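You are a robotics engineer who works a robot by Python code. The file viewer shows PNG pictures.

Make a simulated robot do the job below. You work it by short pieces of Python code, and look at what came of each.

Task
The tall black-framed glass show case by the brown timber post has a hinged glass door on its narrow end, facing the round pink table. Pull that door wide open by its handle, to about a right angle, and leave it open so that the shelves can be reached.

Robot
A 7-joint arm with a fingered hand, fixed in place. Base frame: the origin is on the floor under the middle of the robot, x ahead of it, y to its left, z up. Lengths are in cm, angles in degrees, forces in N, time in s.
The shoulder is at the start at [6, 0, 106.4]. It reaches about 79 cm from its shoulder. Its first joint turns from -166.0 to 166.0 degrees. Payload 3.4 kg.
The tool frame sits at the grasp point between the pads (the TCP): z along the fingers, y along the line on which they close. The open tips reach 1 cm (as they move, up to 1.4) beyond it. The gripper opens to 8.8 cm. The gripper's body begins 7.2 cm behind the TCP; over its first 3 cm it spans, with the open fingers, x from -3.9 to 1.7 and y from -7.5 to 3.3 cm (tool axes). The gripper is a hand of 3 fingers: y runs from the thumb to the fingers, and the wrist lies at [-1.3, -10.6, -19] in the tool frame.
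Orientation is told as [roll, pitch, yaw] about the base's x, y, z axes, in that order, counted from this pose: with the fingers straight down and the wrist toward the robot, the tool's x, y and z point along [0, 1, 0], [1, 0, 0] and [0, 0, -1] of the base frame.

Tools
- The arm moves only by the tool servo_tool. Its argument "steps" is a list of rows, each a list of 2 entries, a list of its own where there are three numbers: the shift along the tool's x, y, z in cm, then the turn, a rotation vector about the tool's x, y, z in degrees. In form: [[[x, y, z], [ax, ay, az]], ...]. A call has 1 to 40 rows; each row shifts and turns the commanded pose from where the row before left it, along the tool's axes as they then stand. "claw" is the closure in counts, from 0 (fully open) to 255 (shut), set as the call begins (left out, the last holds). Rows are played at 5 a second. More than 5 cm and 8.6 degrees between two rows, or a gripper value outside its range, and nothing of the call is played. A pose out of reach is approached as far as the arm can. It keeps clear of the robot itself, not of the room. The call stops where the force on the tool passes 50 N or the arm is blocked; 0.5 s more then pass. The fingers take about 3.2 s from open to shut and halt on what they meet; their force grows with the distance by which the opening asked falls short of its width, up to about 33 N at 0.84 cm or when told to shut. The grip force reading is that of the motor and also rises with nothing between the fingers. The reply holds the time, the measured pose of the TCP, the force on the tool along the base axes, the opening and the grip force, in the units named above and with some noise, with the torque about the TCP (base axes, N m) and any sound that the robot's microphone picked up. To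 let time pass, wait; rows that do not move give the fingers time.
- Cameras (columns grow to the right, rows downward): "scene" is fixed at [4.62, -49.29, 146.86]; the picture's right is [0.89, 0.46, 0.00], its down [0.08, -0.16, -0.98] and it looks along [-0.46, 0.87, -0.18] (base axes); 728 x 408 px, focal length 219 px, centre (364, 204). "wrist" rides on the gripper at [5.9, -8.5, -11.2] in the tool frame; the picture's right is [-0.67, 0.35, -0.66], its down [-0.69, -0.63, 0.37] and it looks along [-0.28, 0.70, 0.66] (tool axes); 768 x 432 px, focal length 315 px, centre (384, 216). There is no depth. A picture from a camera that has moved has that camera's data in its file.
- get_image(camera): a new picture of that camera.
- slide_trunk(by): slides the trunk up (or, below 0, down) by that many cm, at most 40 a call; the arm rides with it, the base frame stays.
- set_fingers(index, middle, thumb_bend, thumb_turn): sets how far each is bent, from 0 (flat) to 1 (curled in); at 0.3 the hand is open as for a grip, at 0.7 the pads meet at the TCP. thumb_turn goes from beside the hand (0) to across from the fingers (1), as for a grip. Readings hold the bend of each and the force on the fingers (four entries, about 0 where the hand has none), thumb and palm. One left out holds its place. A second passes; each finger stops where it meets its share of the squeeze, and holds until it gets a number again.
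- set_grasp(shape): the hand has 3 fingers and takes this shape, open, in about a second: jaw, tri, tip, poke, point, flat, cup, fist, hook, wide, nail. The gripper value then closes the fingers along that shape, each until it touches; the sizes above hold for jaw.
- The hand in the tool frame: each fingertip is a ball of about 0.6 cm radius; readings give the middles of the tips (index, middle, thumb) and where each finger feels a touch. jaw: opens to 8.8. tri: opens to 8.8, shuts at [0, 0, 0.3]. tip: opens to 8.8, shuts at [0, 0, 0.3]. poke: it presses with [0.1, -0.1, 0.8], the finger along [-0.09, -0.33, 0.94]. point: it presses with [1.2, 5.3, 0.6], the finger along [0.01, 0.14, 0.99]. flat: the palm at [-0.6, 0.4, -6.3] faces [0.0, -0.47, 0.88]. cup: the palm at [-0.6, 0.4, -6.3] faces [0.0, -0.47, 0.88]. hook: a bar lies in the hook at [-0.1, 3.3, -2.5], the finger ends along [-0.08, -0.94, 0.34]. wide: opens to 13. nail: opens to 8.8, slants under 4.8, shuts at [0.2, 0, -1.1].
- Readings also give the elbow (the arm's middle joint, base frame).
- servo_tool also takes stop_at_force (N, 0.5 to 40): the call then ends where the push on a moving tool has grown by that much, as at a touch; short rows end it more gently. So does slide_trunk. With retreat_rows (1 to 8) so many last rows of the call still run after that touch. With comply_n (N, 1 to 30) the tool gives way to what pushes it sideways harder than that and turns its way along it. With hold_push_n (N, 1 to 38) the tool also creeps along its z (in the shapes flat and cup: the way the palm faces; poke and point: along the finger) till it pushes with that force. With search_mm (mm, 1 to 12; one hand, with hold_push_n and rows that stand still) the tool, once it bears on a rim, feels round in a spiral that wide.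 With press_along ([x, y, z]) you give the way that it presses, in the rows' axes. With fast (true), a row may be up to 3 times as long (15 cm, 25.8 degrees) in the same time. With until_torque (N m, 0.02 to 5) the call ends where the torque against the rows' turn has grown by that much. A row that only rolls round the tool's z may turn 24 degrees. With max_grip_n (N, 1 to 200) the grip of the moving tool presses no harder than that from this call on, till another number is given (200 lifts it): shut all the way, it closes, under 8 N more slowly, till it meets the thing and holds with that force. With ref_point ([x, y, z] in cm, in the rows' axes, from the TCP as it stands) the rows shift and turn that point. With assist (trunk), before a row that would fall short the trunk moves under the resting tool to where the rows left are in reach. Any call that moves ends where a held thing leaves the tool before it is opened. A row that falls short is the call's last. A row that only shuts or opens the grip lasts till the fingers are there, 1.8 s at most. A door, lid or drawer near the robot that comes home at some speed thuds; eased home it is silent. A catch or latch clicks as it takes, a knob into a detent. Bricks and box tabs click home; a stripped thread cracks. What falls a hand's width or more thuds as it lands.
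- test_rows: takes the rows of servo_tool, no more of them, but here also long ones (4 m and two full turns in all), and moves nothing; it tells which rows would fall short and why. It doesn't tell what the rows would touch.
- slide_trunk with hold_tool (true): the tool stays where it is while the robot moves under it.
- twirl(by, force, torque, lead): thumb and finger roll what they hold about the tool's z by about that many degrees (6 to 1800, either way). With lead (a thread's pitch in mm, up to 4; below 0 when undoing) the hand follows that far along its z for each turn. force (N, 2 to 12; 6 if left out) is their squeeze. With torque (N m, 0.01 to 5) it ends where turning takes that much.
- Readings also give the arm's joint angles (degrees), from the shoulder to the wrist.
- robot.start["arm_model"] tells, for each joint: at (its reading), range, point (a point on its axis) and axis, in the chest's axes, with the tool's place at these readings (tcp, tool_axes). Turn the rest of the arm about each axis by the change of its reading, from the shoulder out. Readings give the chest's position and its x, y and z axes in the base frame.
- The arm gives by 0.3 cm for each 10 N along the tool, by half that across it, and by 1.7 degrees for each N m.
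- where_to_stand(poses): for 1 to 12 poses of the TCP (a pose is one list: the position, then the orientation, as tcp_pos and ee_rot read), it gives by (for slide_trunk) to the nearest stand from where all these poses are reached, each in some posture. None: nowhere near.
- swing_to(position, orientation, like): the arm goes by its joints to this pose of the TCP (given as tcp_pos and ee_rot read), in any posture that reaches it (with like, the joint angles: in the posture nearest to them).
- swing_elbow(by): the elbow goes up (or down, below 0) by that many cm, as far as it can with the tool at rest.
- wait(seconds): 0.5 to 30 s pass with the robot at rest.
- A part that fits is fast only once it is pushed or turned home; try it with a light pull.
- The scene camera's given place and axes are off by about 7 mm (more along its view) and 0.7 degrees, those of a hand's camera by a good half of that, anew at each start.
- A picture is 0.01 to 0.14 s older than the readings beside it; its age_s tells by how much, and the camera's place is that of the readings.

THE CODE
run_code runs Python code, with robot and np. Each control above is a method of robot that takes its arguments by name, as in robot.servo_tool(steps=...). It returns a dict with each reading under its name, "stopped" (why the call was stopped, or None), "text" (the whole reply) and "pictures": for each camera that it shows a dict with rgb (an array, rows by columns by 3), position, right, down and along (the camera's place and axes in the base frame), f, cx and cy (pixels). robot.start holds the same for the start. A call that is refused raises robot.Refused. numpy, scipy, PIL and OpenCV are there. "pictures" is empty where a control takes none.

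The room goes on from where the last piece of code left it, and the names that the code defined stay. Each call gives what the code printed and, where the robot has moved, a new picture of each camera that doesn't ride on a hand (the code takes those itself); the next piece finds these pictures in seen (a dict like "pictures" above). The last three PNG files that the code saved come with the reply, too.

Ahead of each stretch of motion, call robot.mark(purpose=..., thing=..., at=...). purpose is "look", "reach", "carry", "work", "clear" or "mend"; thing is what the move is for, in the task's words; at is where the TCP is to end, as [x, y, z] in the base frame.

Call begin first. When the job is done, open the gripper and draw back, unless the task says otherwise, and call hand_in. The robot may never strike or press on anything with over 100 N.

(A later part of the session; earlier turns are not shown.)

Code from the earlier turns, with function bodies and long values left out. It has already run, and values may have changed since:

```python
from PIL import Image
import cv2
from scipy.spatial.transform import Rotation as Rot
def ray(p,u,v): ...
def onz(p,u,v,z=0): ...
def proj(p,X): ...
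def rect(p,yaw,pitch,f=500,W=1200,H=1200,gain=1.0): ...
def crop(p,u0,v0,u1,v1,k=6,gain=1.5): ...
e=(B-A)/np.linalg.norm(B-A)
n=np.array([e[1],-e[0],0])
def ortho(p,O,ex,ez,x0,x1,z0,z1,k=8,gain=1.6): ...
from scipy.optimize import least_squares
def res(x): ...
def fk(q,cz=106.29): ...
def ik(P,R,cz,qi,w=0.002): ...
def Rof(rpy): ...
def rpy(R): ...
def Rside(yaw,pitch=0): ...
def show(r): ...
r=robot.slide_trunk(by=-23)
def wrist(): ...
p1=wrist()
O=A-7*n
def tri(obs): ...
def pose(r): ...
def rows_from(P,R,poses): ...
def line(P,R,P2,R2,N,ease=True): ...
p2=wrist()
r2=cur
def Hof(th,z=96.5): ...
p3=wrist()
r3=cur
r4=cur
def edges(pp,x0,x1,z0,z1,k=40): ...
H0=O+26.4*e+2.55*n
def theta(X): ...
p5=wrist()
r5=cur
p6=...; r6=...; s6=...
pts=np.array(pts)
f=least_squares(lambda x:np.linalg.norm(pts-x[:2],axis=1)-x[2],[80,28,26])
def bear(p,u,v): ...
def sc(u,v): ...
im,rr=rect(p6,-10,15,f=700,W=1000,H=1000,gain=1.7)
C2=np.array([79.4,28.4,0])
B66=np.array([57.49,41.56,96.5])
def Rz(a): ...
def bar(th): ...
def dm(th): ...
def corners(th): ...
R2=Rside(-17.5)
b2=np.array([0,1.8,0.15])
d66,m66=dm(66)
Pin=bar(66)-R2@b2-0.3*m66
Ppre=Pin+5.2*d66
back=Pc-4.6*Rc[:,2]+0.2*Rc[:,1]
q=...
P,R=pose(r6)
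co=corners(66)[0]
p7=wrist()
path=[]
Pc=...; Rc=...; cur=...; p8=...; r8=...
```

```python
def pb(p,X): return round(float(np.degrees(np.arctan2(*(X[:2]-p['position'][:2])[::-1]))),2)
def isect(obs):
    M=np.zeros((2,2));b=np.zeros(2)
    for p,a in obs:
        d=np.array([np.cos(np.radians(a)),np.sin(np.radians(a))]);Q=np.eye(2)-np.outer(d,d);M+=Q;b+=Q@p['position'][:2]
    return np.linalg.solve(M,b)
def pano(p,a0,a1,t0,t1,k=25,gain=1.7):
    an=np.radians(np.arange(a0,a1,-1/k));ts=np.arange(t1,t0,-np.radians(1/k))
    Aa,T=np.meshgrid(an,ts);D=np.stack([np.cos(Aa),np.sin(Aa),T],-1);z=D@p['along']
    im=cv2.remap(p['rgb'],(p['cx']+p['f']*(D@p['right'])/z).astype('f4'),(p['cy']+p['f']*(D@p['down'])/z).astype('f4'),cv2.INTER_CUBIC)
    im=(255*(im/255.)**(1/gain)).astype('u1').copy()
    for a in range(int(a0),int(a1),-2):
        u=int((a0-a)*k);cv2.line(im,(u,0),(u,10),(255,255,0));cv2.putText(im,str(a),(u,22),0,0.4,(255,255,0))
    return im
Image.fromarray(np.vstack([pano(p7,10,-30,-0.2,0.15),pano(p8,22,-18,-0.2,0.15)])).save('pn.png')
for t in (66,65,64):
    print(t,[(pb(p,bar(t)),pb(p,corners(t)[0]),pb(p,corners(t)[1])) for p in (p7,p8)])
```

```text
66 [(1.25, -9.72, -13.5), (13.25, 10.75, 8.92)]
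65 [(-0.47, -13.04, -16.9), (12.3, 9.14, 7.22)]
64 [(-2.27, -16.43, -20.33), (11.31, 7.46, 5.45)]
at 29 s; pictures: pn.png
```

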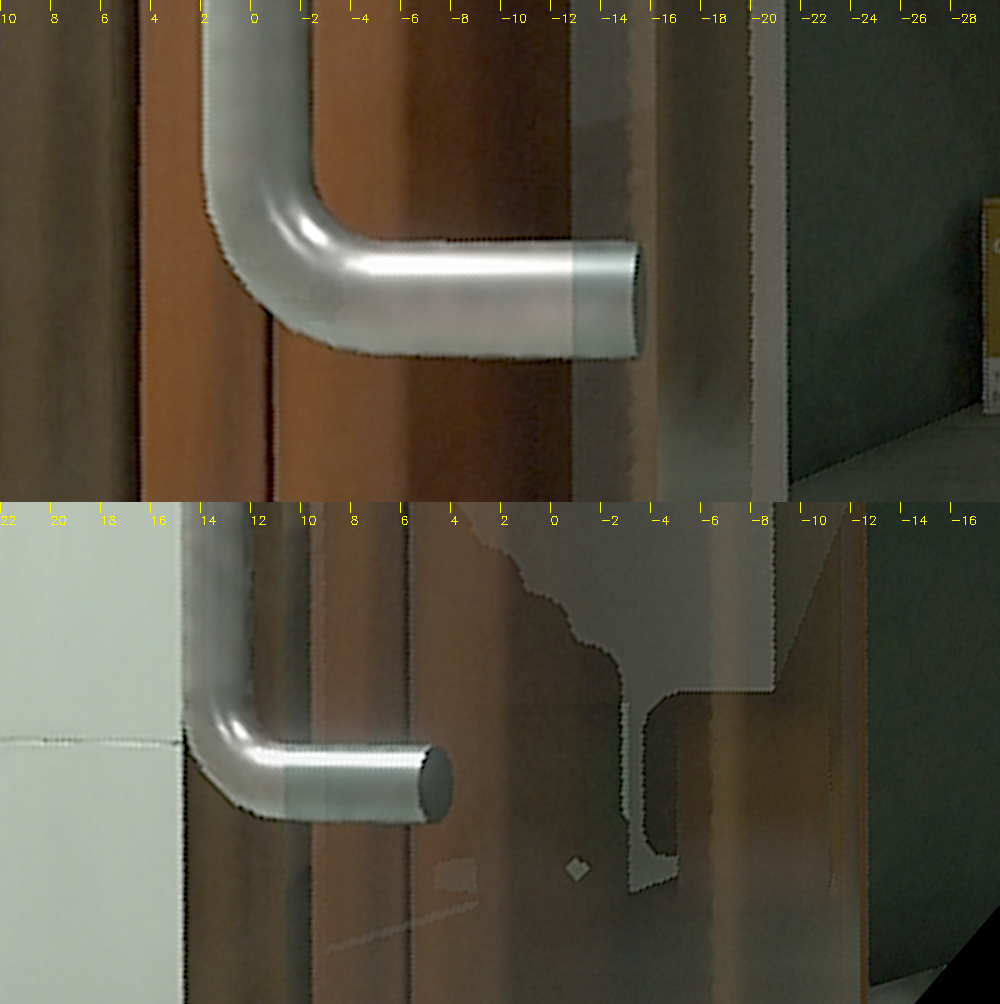

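```python
b2=np.array([0,1.85,-0.1])
Pin=bar(66)-R2@np.array([0,2.2,0.05])
path=line(Pc,Rc,Pin,R2,7)
cur=robot.servo_tool(steps=rows_from(Pc,Rc,path),stop_at_force=5);show(cur)
if cur['stopped'] is None:
    Pc,Rc=path[-1]
    p9=wrist()
    Image.fromarray(crop(p9,0,0,768,432,2,1.5)).save('w9.png')
    path=[(bar(t)-R2@b2,R2) for t in (67,69,71,73,75,77,79,81,83,85,87,88.5,89.3)]
    rows=rows_from(Pc,Rc,path)
    tr=robot.test_rows(steps=rows)['text'];print(tr)
    robot.mark(purpose='work',thing='glass door of the show case, by its handle',at=list(map(float,np.round(path[-1][0],1))))
    if tr.startswith('every'):
        cur=robot.servo_tool(steps=rows,stop_at_force=9);show(cur)
        Pc,Rc=path[-1];print(Pc)
        p10=wrist();r10=cur
        Image.fromarray(crop(p10,0,0,768,432,2,1.5)).save('w10.png')
        s10=robot.get_image(camera='scene')['pictures']['scene']
        Image.fromarray(crop(s10,560,260,728,390,7,1.3)).save('s10.png')
```

```text
{'stopped': "stopped in row 7: the force on the tool changed by as much as was asked; the commanded pose now lies on the row's line, as far along as the tool got", 't': 31.6, 'tcp_pos': [55.81, 39.88, 96.41], 'ee_rot': [-90.3, -0.2, 73.0], 'ft_force': [-2.9, 0.1, -0.3], 'moment': [-0.01, -0.01, 0.05], 'grip_width': 4.61, 'finger_force': 1.3, 'shape': 'fingers', 'bend': [0.71, 0.7, 0.18, 1.0], 'finger forces': [0.0, 2.9, 0.1, 0.0, 0.0, 0.0], 'fingertips': [[0.49, 0.36, 0.18], [-1.01, 0.52, 0.26], [-0.57, -5.59, -0.16]], 'touch': [None, [-0.92, 1.68, 0.28], None], 'joint angles': [-52.9, 37.9, -2.9, 89.7, -135.2, 46.5, 57.7], 'elbow': [17.51, 14.89, 113.78], "joints allow a turn about the tool's z of": [100.0, -20.0], 'trunk travel left (down, up)': [-42.7, 16.3], 'chest position': [-0.12, 0.08, 95.36], 'stopped in row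 7': "the force on the tool changed by as much as was asked; the commanded pose now lies on the row's line, as far along as the tool got"}
at 32 s; pictures: scene
```

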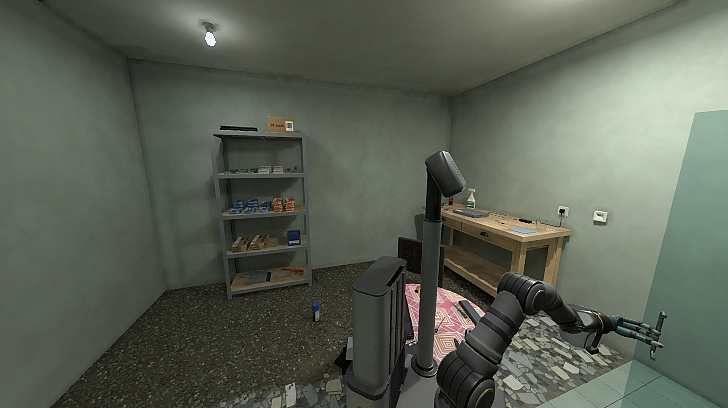

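```python
p9=wrist();r9=cur
Image.fromarray(crop(p9,0,0,768,432,2,1.5)).save('w9.png')
P,R=pose(cur)
print('bar',R.T@(bar(66)-P),[R.T@(c-P) for c in corners(66)])
def totool(p,r_,u,v,x):
    P,R=pose(r_);o=R.T@(p['position']-P);d=R.T@ray(p,u/2,v/2);return np.round(o+d*(x-o[0])/d[0],2)
for nm,pp,rr_,L in (('0.71',p8,r8,[(722,520,.49),(742,467,1.25),(803,408,1.55)]),('0.51',p3,r3,[(750,462,.53),(768,418,1.3),(825,370,1.6)]),('0.47',p2,r2,[(757,451,.52),(778,408,1.3),(829,366,1.6)]),('0.3',p1,r,[(782,408,.5),(788,388,1.3),(830,365,1.6)])):
    print(nm,[totool(pp,rr_,*l) for l in L])
Image.fromarray(np.hstack([crop(pp,330,160,450,300,5,1.6) for pp in (p3,p8,p9)])).save('c0.png')
Image.fromarray(pano(p9,30,-10,-0.2,0.6)).save('pn.png')
print([(t,pb(p9,bar(t)),pb(p9,corners(t)[0]),pb(p9,corners(t)[1])) for t in (65,66,67)])
```

```text
bar [-0.07683548  2.09807783  1.11582513] [array([-0.10669066, -0.84522914, -2.62382094]), array([-0.10899099, -1.41189173, -2.68536938])]
0.71 [array([0.49, 1.36, 1.24]), array([1.25, 2.09, 0.01]), array([ 1.55,  2.82, -2.21])]
0.51 [array([0.53, 3.3 , 0.99]), array([ 1.3 ,  3.59, -0.42]), array([ 1.6 ,  3.68, -2.81])]
0.47 [array([0.52, 3.55, 1.19]), array([ 1.3 ,  3.65, -0.45]), array([ 1.6 ,  3.57, -2.65])]
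0.3 [array([0.5 , 5.8 , 1.35]), array([ 1.3 ,  4.82, -0.18]), array([ 1.6 ,  3.78, -2.52])]
[(65, 22.67, 22.87, 20.71), (66, 23.62, 24.62, 22.63), (67, 24.5, 26.23, 24.4)]
at 32 s; pictures: w9.png, c0.png, pn.png
```

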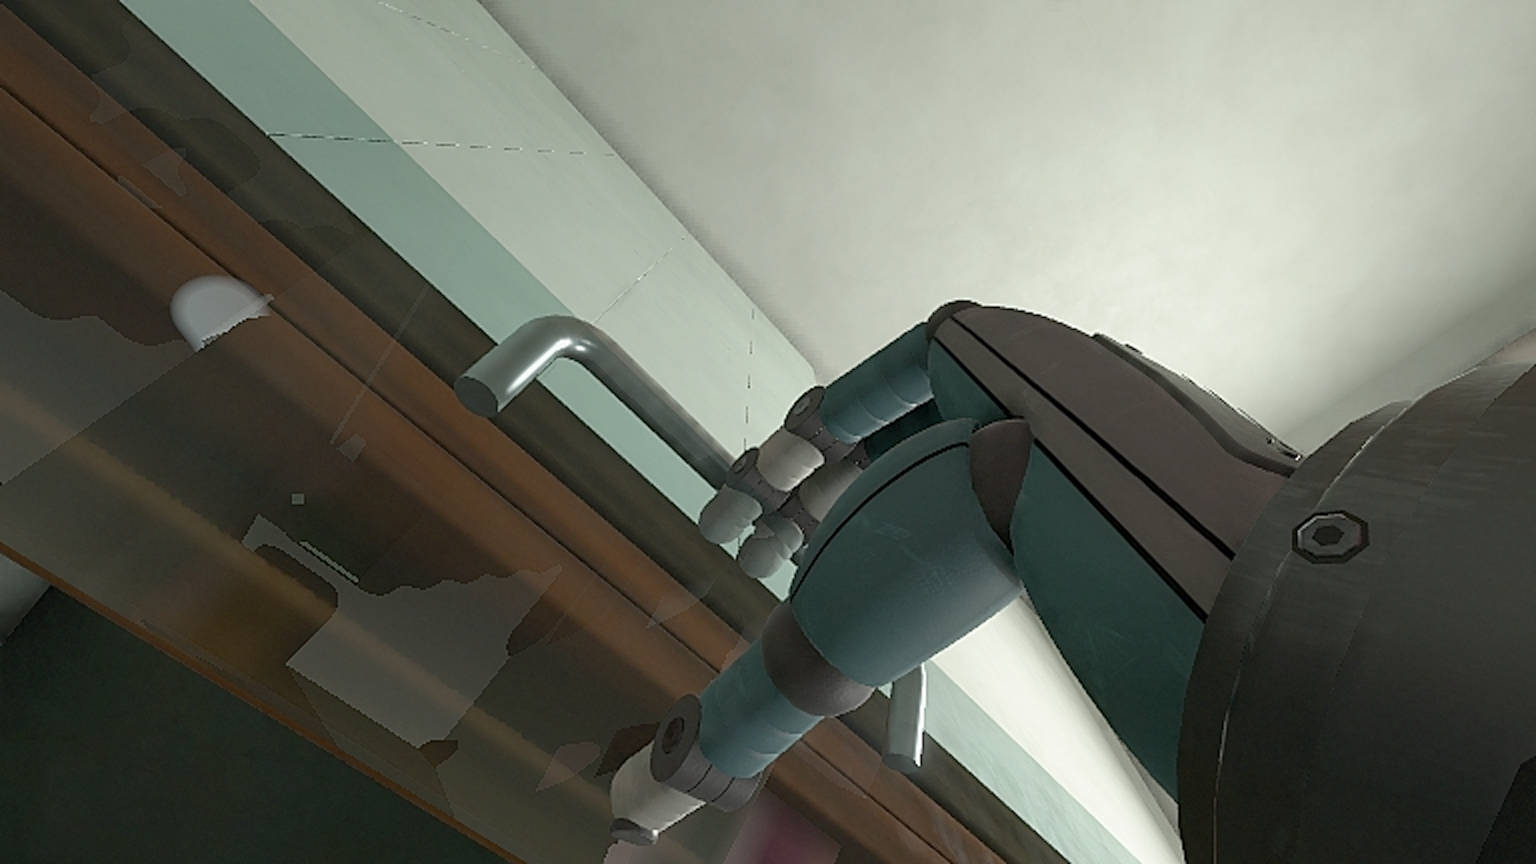

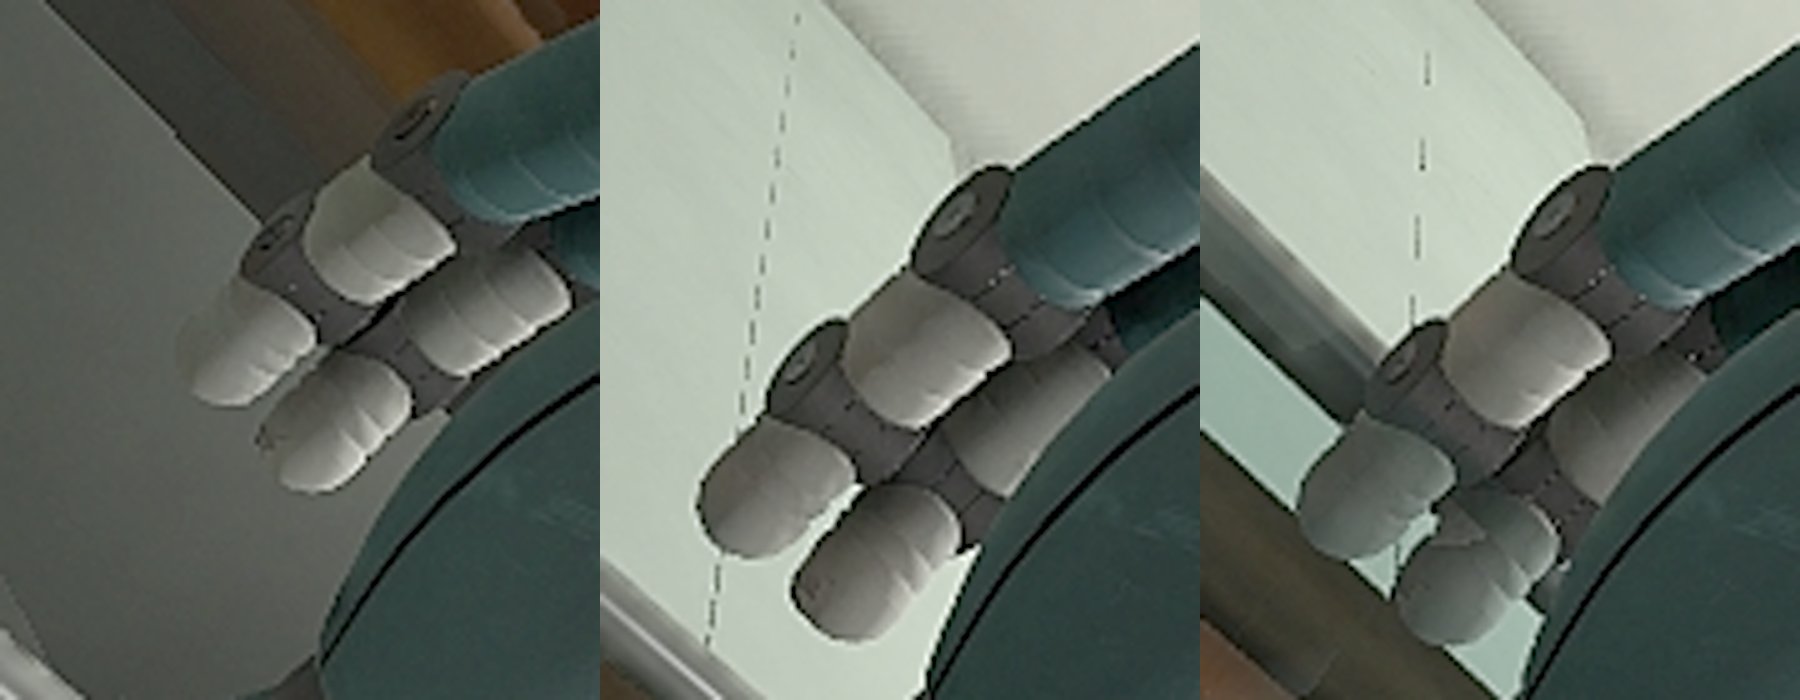

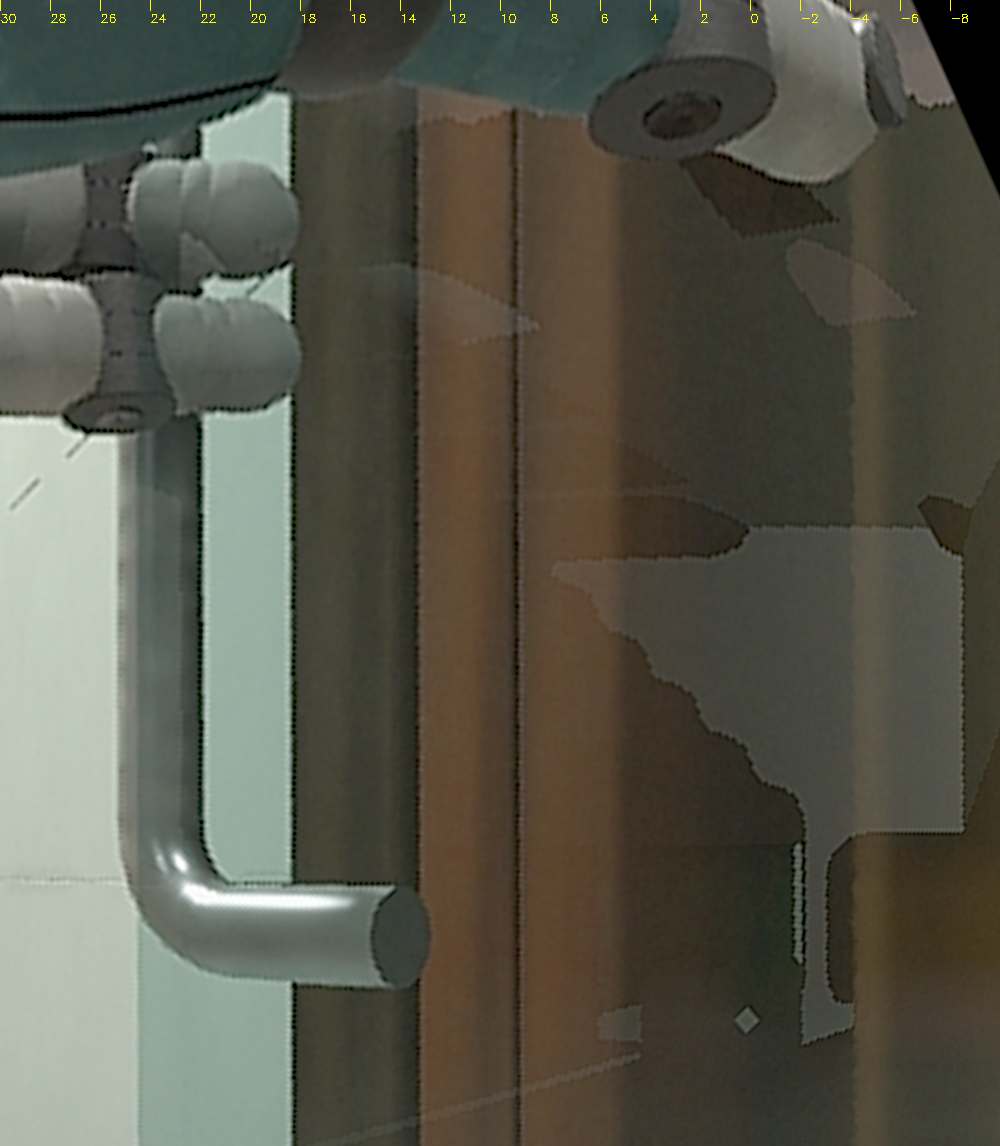

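```python
P,R=pose(cur)
b2=np.array([0,1.96,0.7]);Bn=P+R@b2
rad=np.linalg.norm((Bn-C2)[:2]);print(Bn,rad)
def bar2(t):
    v=Rz(66-t)@(Bn-C2);v[:2]*=(rad-0.5*((t-66)/24))/rad;return C2+v
path=[(bar2(t)-R@b2,R) for t in (67,69,71,73,75,77,79,81,83,85,87,88.7,89.7)]
rows=rows_from(P,R,path)
tr=robot.test_rows(steps=rows)['text'];print(tr)
robot.mark(purpose='work',thing='glass door of the show case, by its handle',at=list(map(float,np.round(path[-1][0],1))))
if tr.startswith('every'):
    cur=robot.servo_tool(steps=rows,stop_at_force=10);show(cur)
    Pc,Rc=path[-1];print(Pc)
    p10=wrist();r10=cur
    Image.fromarray(crop(p10,0,0,768,432,2,1.5)).save('w10.png')
    s10=robot.get_image(camera='scene')['pictures']['scene']
    Image.fromarray(crop(s10,560,260,728,390,7,1.3)).save('s10.png')
```

```text
[57.05244546 41.54967628 96.42050683] 25.929272648278342
every row is in reach
fingertips at the last pose, as now bent (base frame): [[63.9, 47.5, 96.1], [64.0, 47.5, 97.6], [61.8, 41.9, 97.2]]
{'stopped': "stopped in row 12: the force on the tool changed by as much as was asked; the commanded pose now lies on the row's line, as far along as the tool got", 't': 36.2, 'tcp_pos': [61.99, 46.63, 96.55], 'ee_rot': [-90.1, -0.2, 73.2], 'ft_force': [-7.1, -5.3, -0.1], 'moment': [-0.01, -0.01, 0.06], 'grip_width': 4.57, 'finger_force': 6.0, 'shape': 'fingers', 'bend': [0.71, 0.73, 0.17, 1.0], 'finger forces': [8.0, 4.3, 0.1, 0.0, 0.1, 0.0], 'fingertips': [[0.49, 0.41, 0.28], [-0.73, 0.21, -0.24], [-0.57, -5.59, -0.16]], 'touch': [[0.26, 1.04, 0.3], [-0.61, 1.29, 0.04], None], 'joint angles': [-51.2, 60.1, -2.0, 50.6, -120.5, 35.5, 37.9], 'elbow': [21.13, 18.62, 105.49], "joints allow a turn about the tool's z of": [50.0, -10.0], 'trunk travel left (down, up)': [-42.7, 16.3], 'chest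 position': [-0.2, 0.09, 95.4], 'stopped in row 12': "the force on the tool changed by as much as was asked; the commanded pose now lies on the row's line, as far along as the tool got"}
[63.26922759 47.35321229 96.41      ]
at 36 s; pictures: scene, w10.png, s10.png
```

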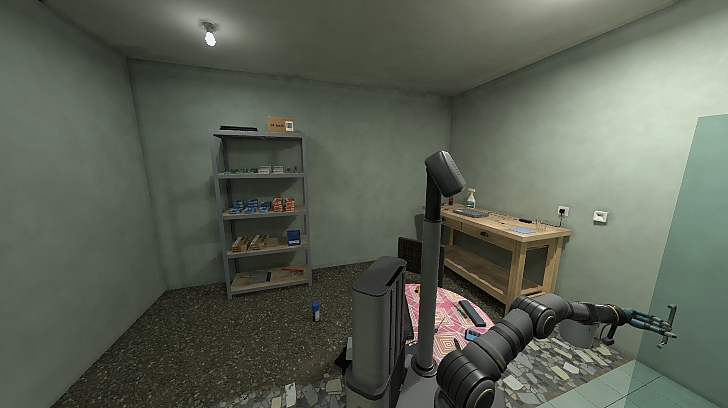

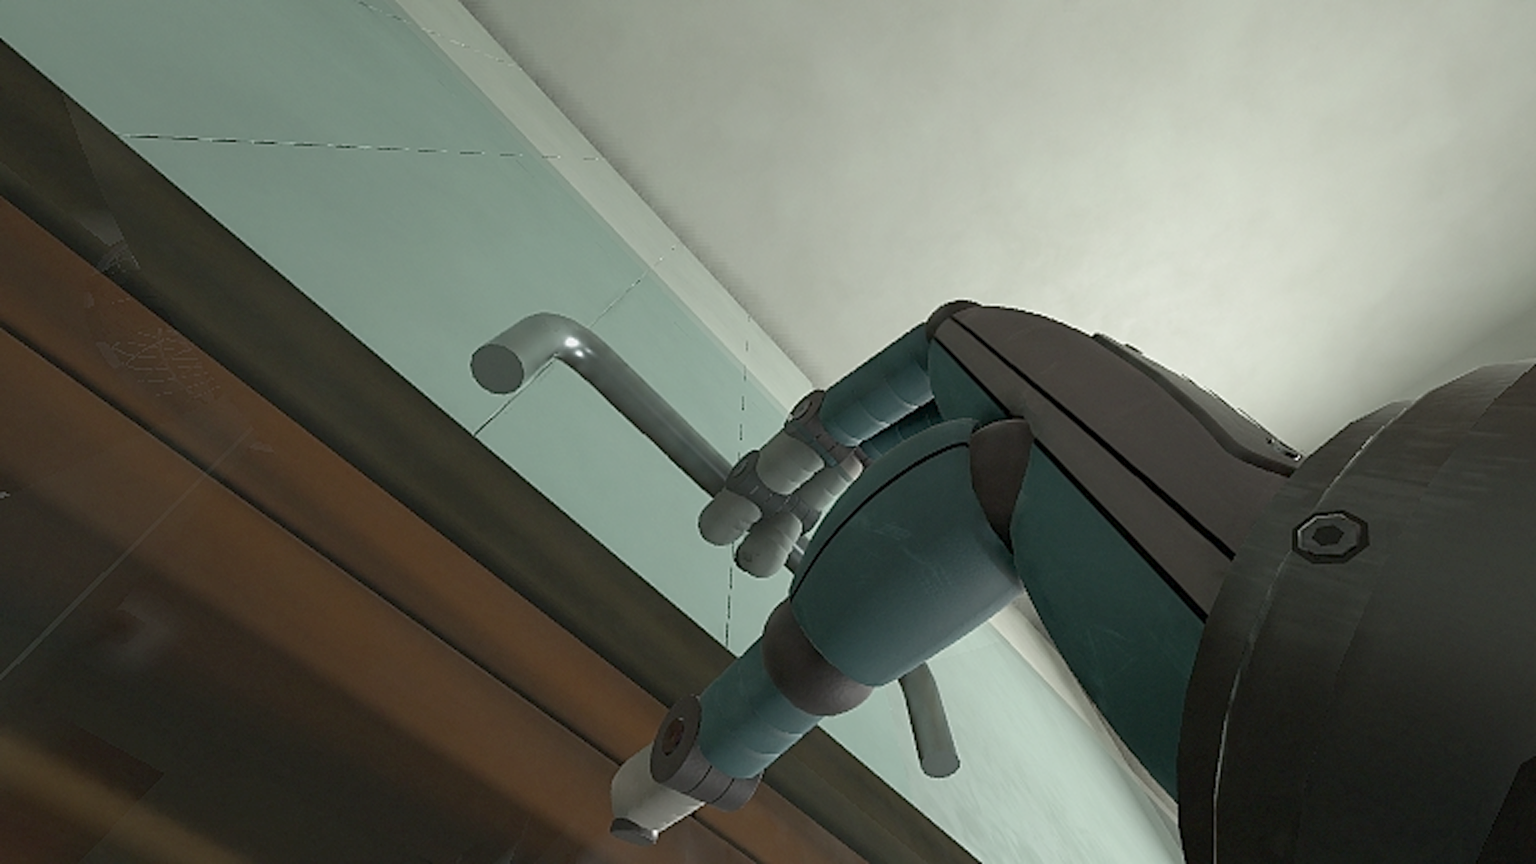

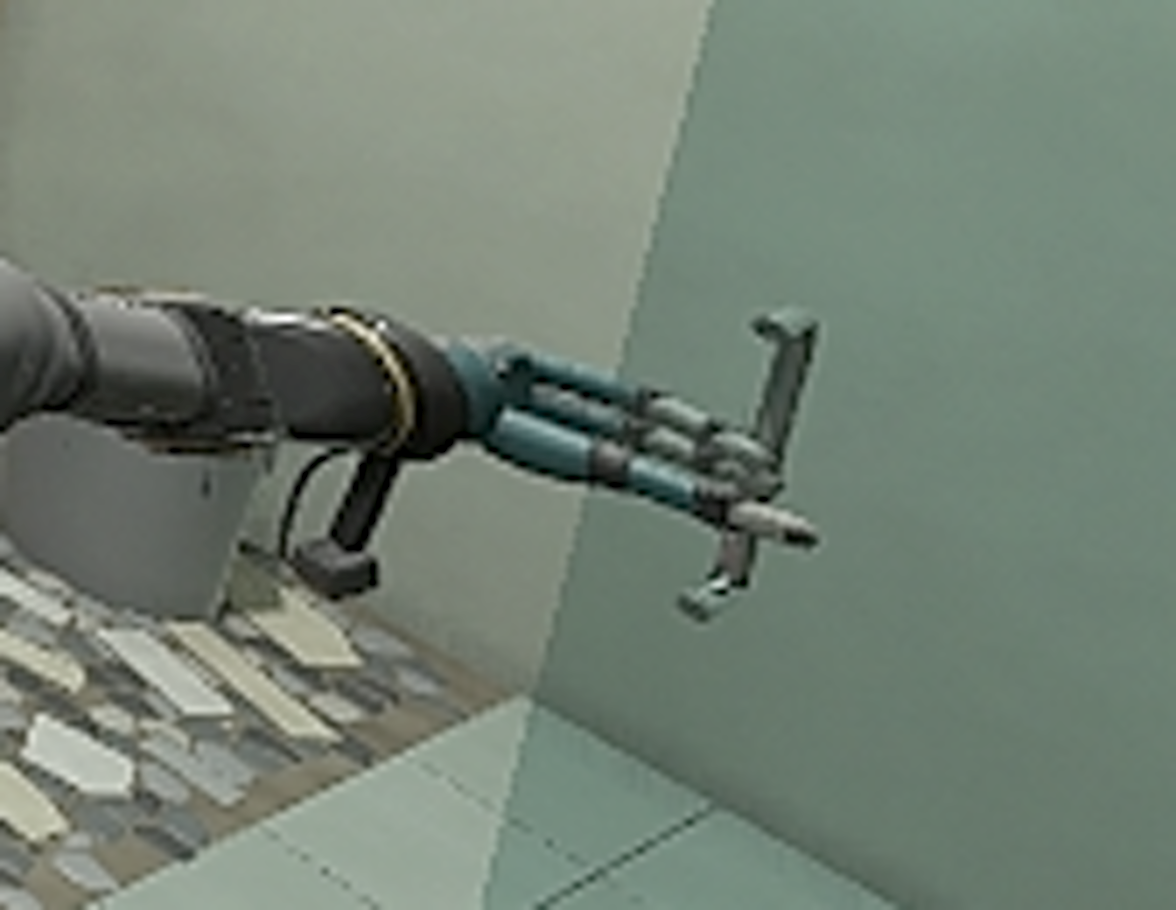

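```python
F=[]
for pp,a,b in ((p3,(388,492),(757,778)),(p5,(443,428),(888,800)),(p6,(443,420),(930,828)),(p9,(476,396),(902,762)),(p10,(497,369),(939,768))):
    da=ray(pp,a[0]/2,a[1]/2);db=ray(pp,b[0]/2,b[1]/2)
    sl=db[2]/np.hypot(*db[:2])-da[2]/np.hypot(*da[:2]);D=13.5/sl
    F.append(pp['position'][:2]+D*da[:2]/np.hypot(*da[:2]))
F=np.array(F);print(F)
f=least_squares(lambda x:np.linalg.norm(F-x[:2],axis=1)-x[2],[80,28,26]);print(f.x,f.fun)
for c in (f.x[:2],C2[:2]):
    an=np.array([np.degrees(np.arctan2(*(q_-c)[::-1]))%360 for q_ in F]);print(an[0]-an)
P,R=pose(cur);Bf=P+R@np.array([0,1.55,0.5]);print(Bf,np.degrees(np.arctan2(*(H0-C2)[1::-1]))%360-np.degrees(np.arctan2(*(Bf-C2)[1::-1])))
print(robot.get_image(camera='scene')['text'])
Image.fromarray(ortho(p1,np.zeros(3),np.array([1.,0,0]),np.array([0,1.,0]),20,110,-5,75,k=11,gain=1.5)).save('fl.png')
```

```text
[[60.4186701  11.03073635]
 [54.07125835 24.11043032]
 [55.83557367 38.63113606]
 [55.7290383  38.34021527]
 [60.5343548  45.50196438]]
[78.9214929  28.25395242 25.25682035] [ 0.02150284 -0.06350909  0.05415765  0.03394178 -0.04609318]
[ 0.         33.4823056  67.15274963 66.45264272 86.11778819]
[ 0.         32.84855702 65.93011149 65.23986307 84.65346166]
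[62.9166547  47.96931759 96.55628317] 86.42609873224592
taken
at 36 s; pictures: fl.png
```

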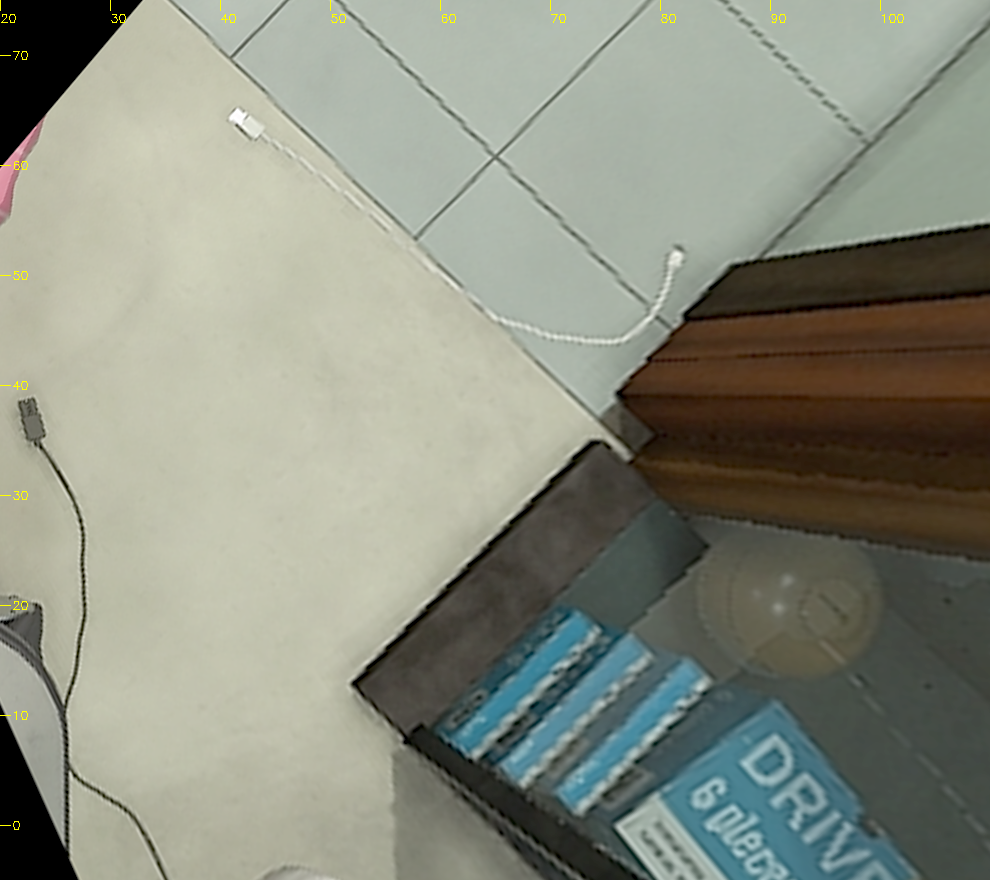

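```python
P,R=pose(cur);d86,m86=dm(86)
Pend=np.array([44.,47.,97.])
robot.mark(purpose='clear',thing='handle of the show case door',at=list(map(float,Pend)))
path=[(P+a*d86-b*m86,R) for a,b in ((0.05,0.35),(0.4,0.7),(1.3,0.85),(2.6,0.85),(4.0,0.85),(5.5,0.9))]
cur=robot.servo_tool(steps=rows_from(P,R,path));show(cur)
if cur['stopped'] is None:
    P,R=pose(cur);K=P+4*d86
    path=[]
    for t in (0.12,0.28,0.45,0.6,0.74,0.86,0.95,1.0):
        path.append(((1-t)**2*P+2*t*(1-t)*K+t*t*Pend,Rz(-8*t)@R))
    cur=robot.servo_tool(steps=rows_from(P,R,path),claw=0);show(cur)
    sa=robot.get_image(camera='scene')['pictures']['scene']
    cur=robot.wait(seconds=2);show(cur)
    p11=wrist();sb=robot.get_image(camera='scene')['pictures']['scene']
    Image.fromarray(crop(p11,0,0,768,432,2,1.5)).save('w11.png')
    Image.fromarray(np.hstack([crop(s_,620,280,700,370,6,1.3) for s_ in (s10,sa,sb)])).save('s11.png')
```

```text
{'stopped': None, 't': 38.1, 'tcp_pos': [57.56, 49.87, 96.44], 'ee_rot': [-90.1, -0.2, 73.1], 'ft_force': [-0.5, -0.1, 0.5], 'moment': [0.04, -0.01, 0.0], 'grip_width': 4.55, 'finger_force': 0.1, 'shape': 'fingers', 'bend': [0.71, 0.72, 0.17, 1.0], 'finger forces': [0.0, 0.0, 0.0, 0.0, 0.0, 0.0], 'fingertips': [[0.45, 0.22, 0.17], [-0.67, 0.37, 0.02], [-0.57, -5.59, -0.16]], 'joint angles': [-56.3, 59.9, -0.3, 50.9, -116.0, 40.8, 33.2], 'elbow': [19.45, 20.13, 105.75], "joints allow a turn about the tool's z of": [40.0, -10.0], 'trunk travel left (down, up)': [-42.7, 16.3], 'chest position': [0.08, 0.05, 95.49]}
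{'stopped': None, 't': 40.1, 'tcp_pos': [43.94, 47.09, 97.03], 'ee_rot': [-90.2, -0.3, 65.5], 'ft_force': [-0.4, -0.6, 0.3], 'moment': [0.01, -0.01, 0.02], 'grip_width': 8.09, 'finger_force': 0.0, 'shape': 'jaw', 'bend': [0.31, 0.3, 0.34, 0.97], 'finger forces': [0.1, 0.0, 0.0, 0.0, 0.0, 0.0], 'fingertips': [[0.49, 4.88, 0.2], [-0.93, 4.85, 0.46], [0.01, -4.99, 0.06]], 'joint angles': [-69.0, 42.3, 1.7, 80.7, -110.1, 64.2, 37.7], 'elbow': [13.07, 18.82, 112.32], "joints allow a turn about the tool's z of": [80.0, -60.0], 'trunk travel left (down, up)': [-42.7, 16.3], 'chest position': [0.05, 0.04, 95.49]}
{'stopped': None, 't': 42.1, 'tcp_pos': [43.98, 47.1, 97.01], 'ee_rot': [-90.2, -0.3, 65.4], 'ft_force': [0.4, -0.4, -1.0], 'mean force': [0.26, -0.07, -0.07], 'moment': [-0.03, 0.0, 0.0], 'grip_width': 8.09, 'finger_force': 0.1, 'shape': 'jaw', 'bend': [0.31, 0.3, 0.34, 0.97], 'finger forces': [0.1, 0.0, 0.0, 0.1, 0.1, 0.1], 'fingertips': [[0.49, 4.88, 0.2], [-0.93, 4.85, 0.46], [0.01, -4.99, 0.06]], 'joint angles': [-69.0, 42.5, 1.7, 80.5, -110.0, 64.2, 37.5], 'elbow': [13.08, 18.9, 112.4], 'trunk travel left (down, up)': [-42.7, 16.3], 'chest position': [0.05, 0.05, 95.49]}
at 42 s; pictures: scene, w11.png, s11.png
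```

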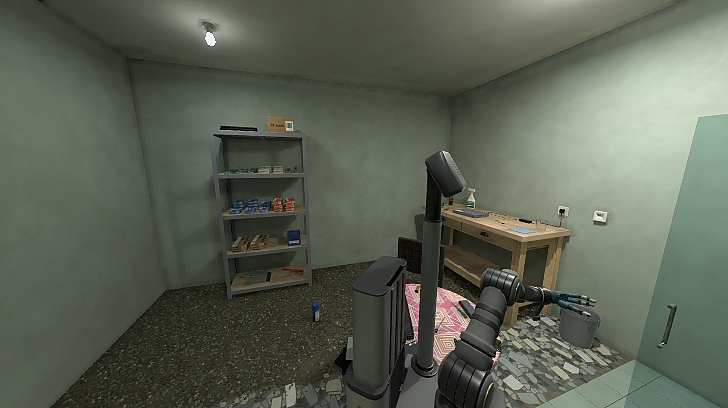

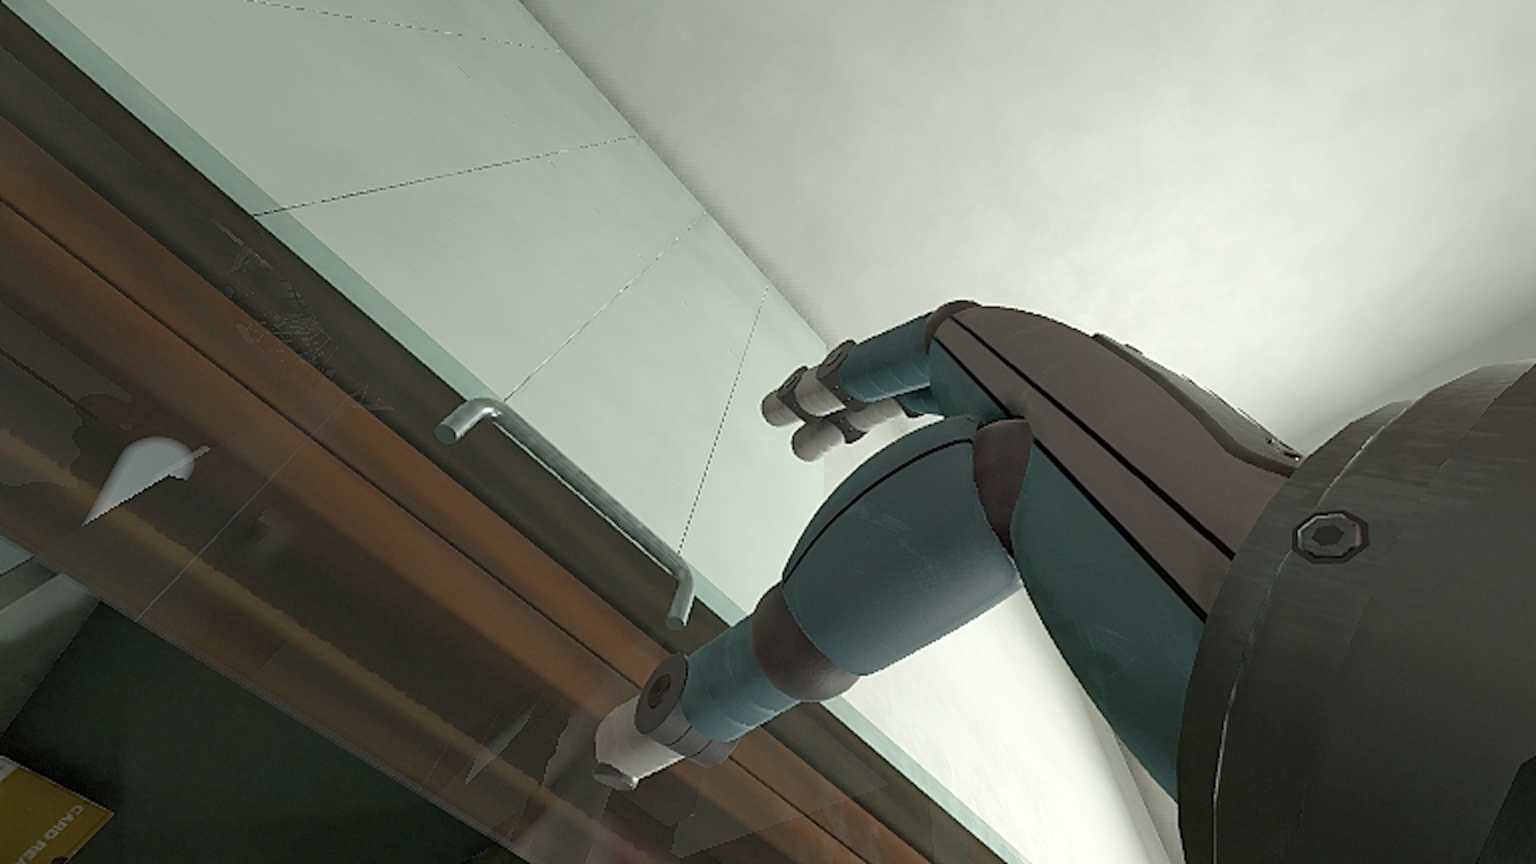

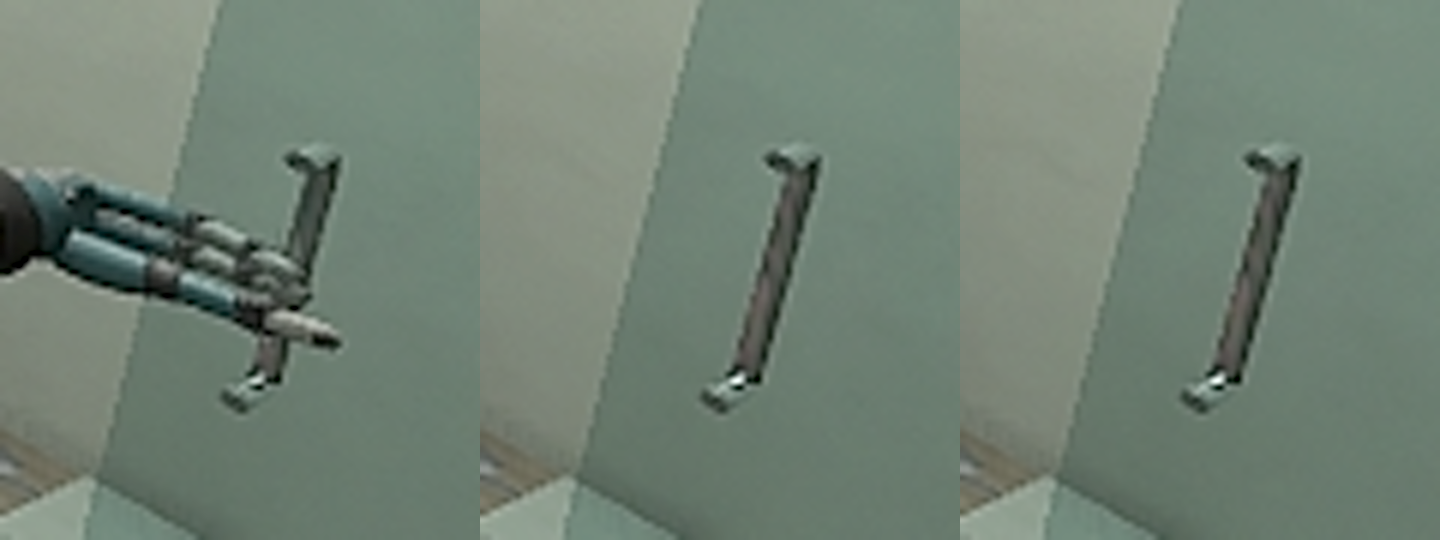

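Request:
hand_in()

```text
Handed in.
```

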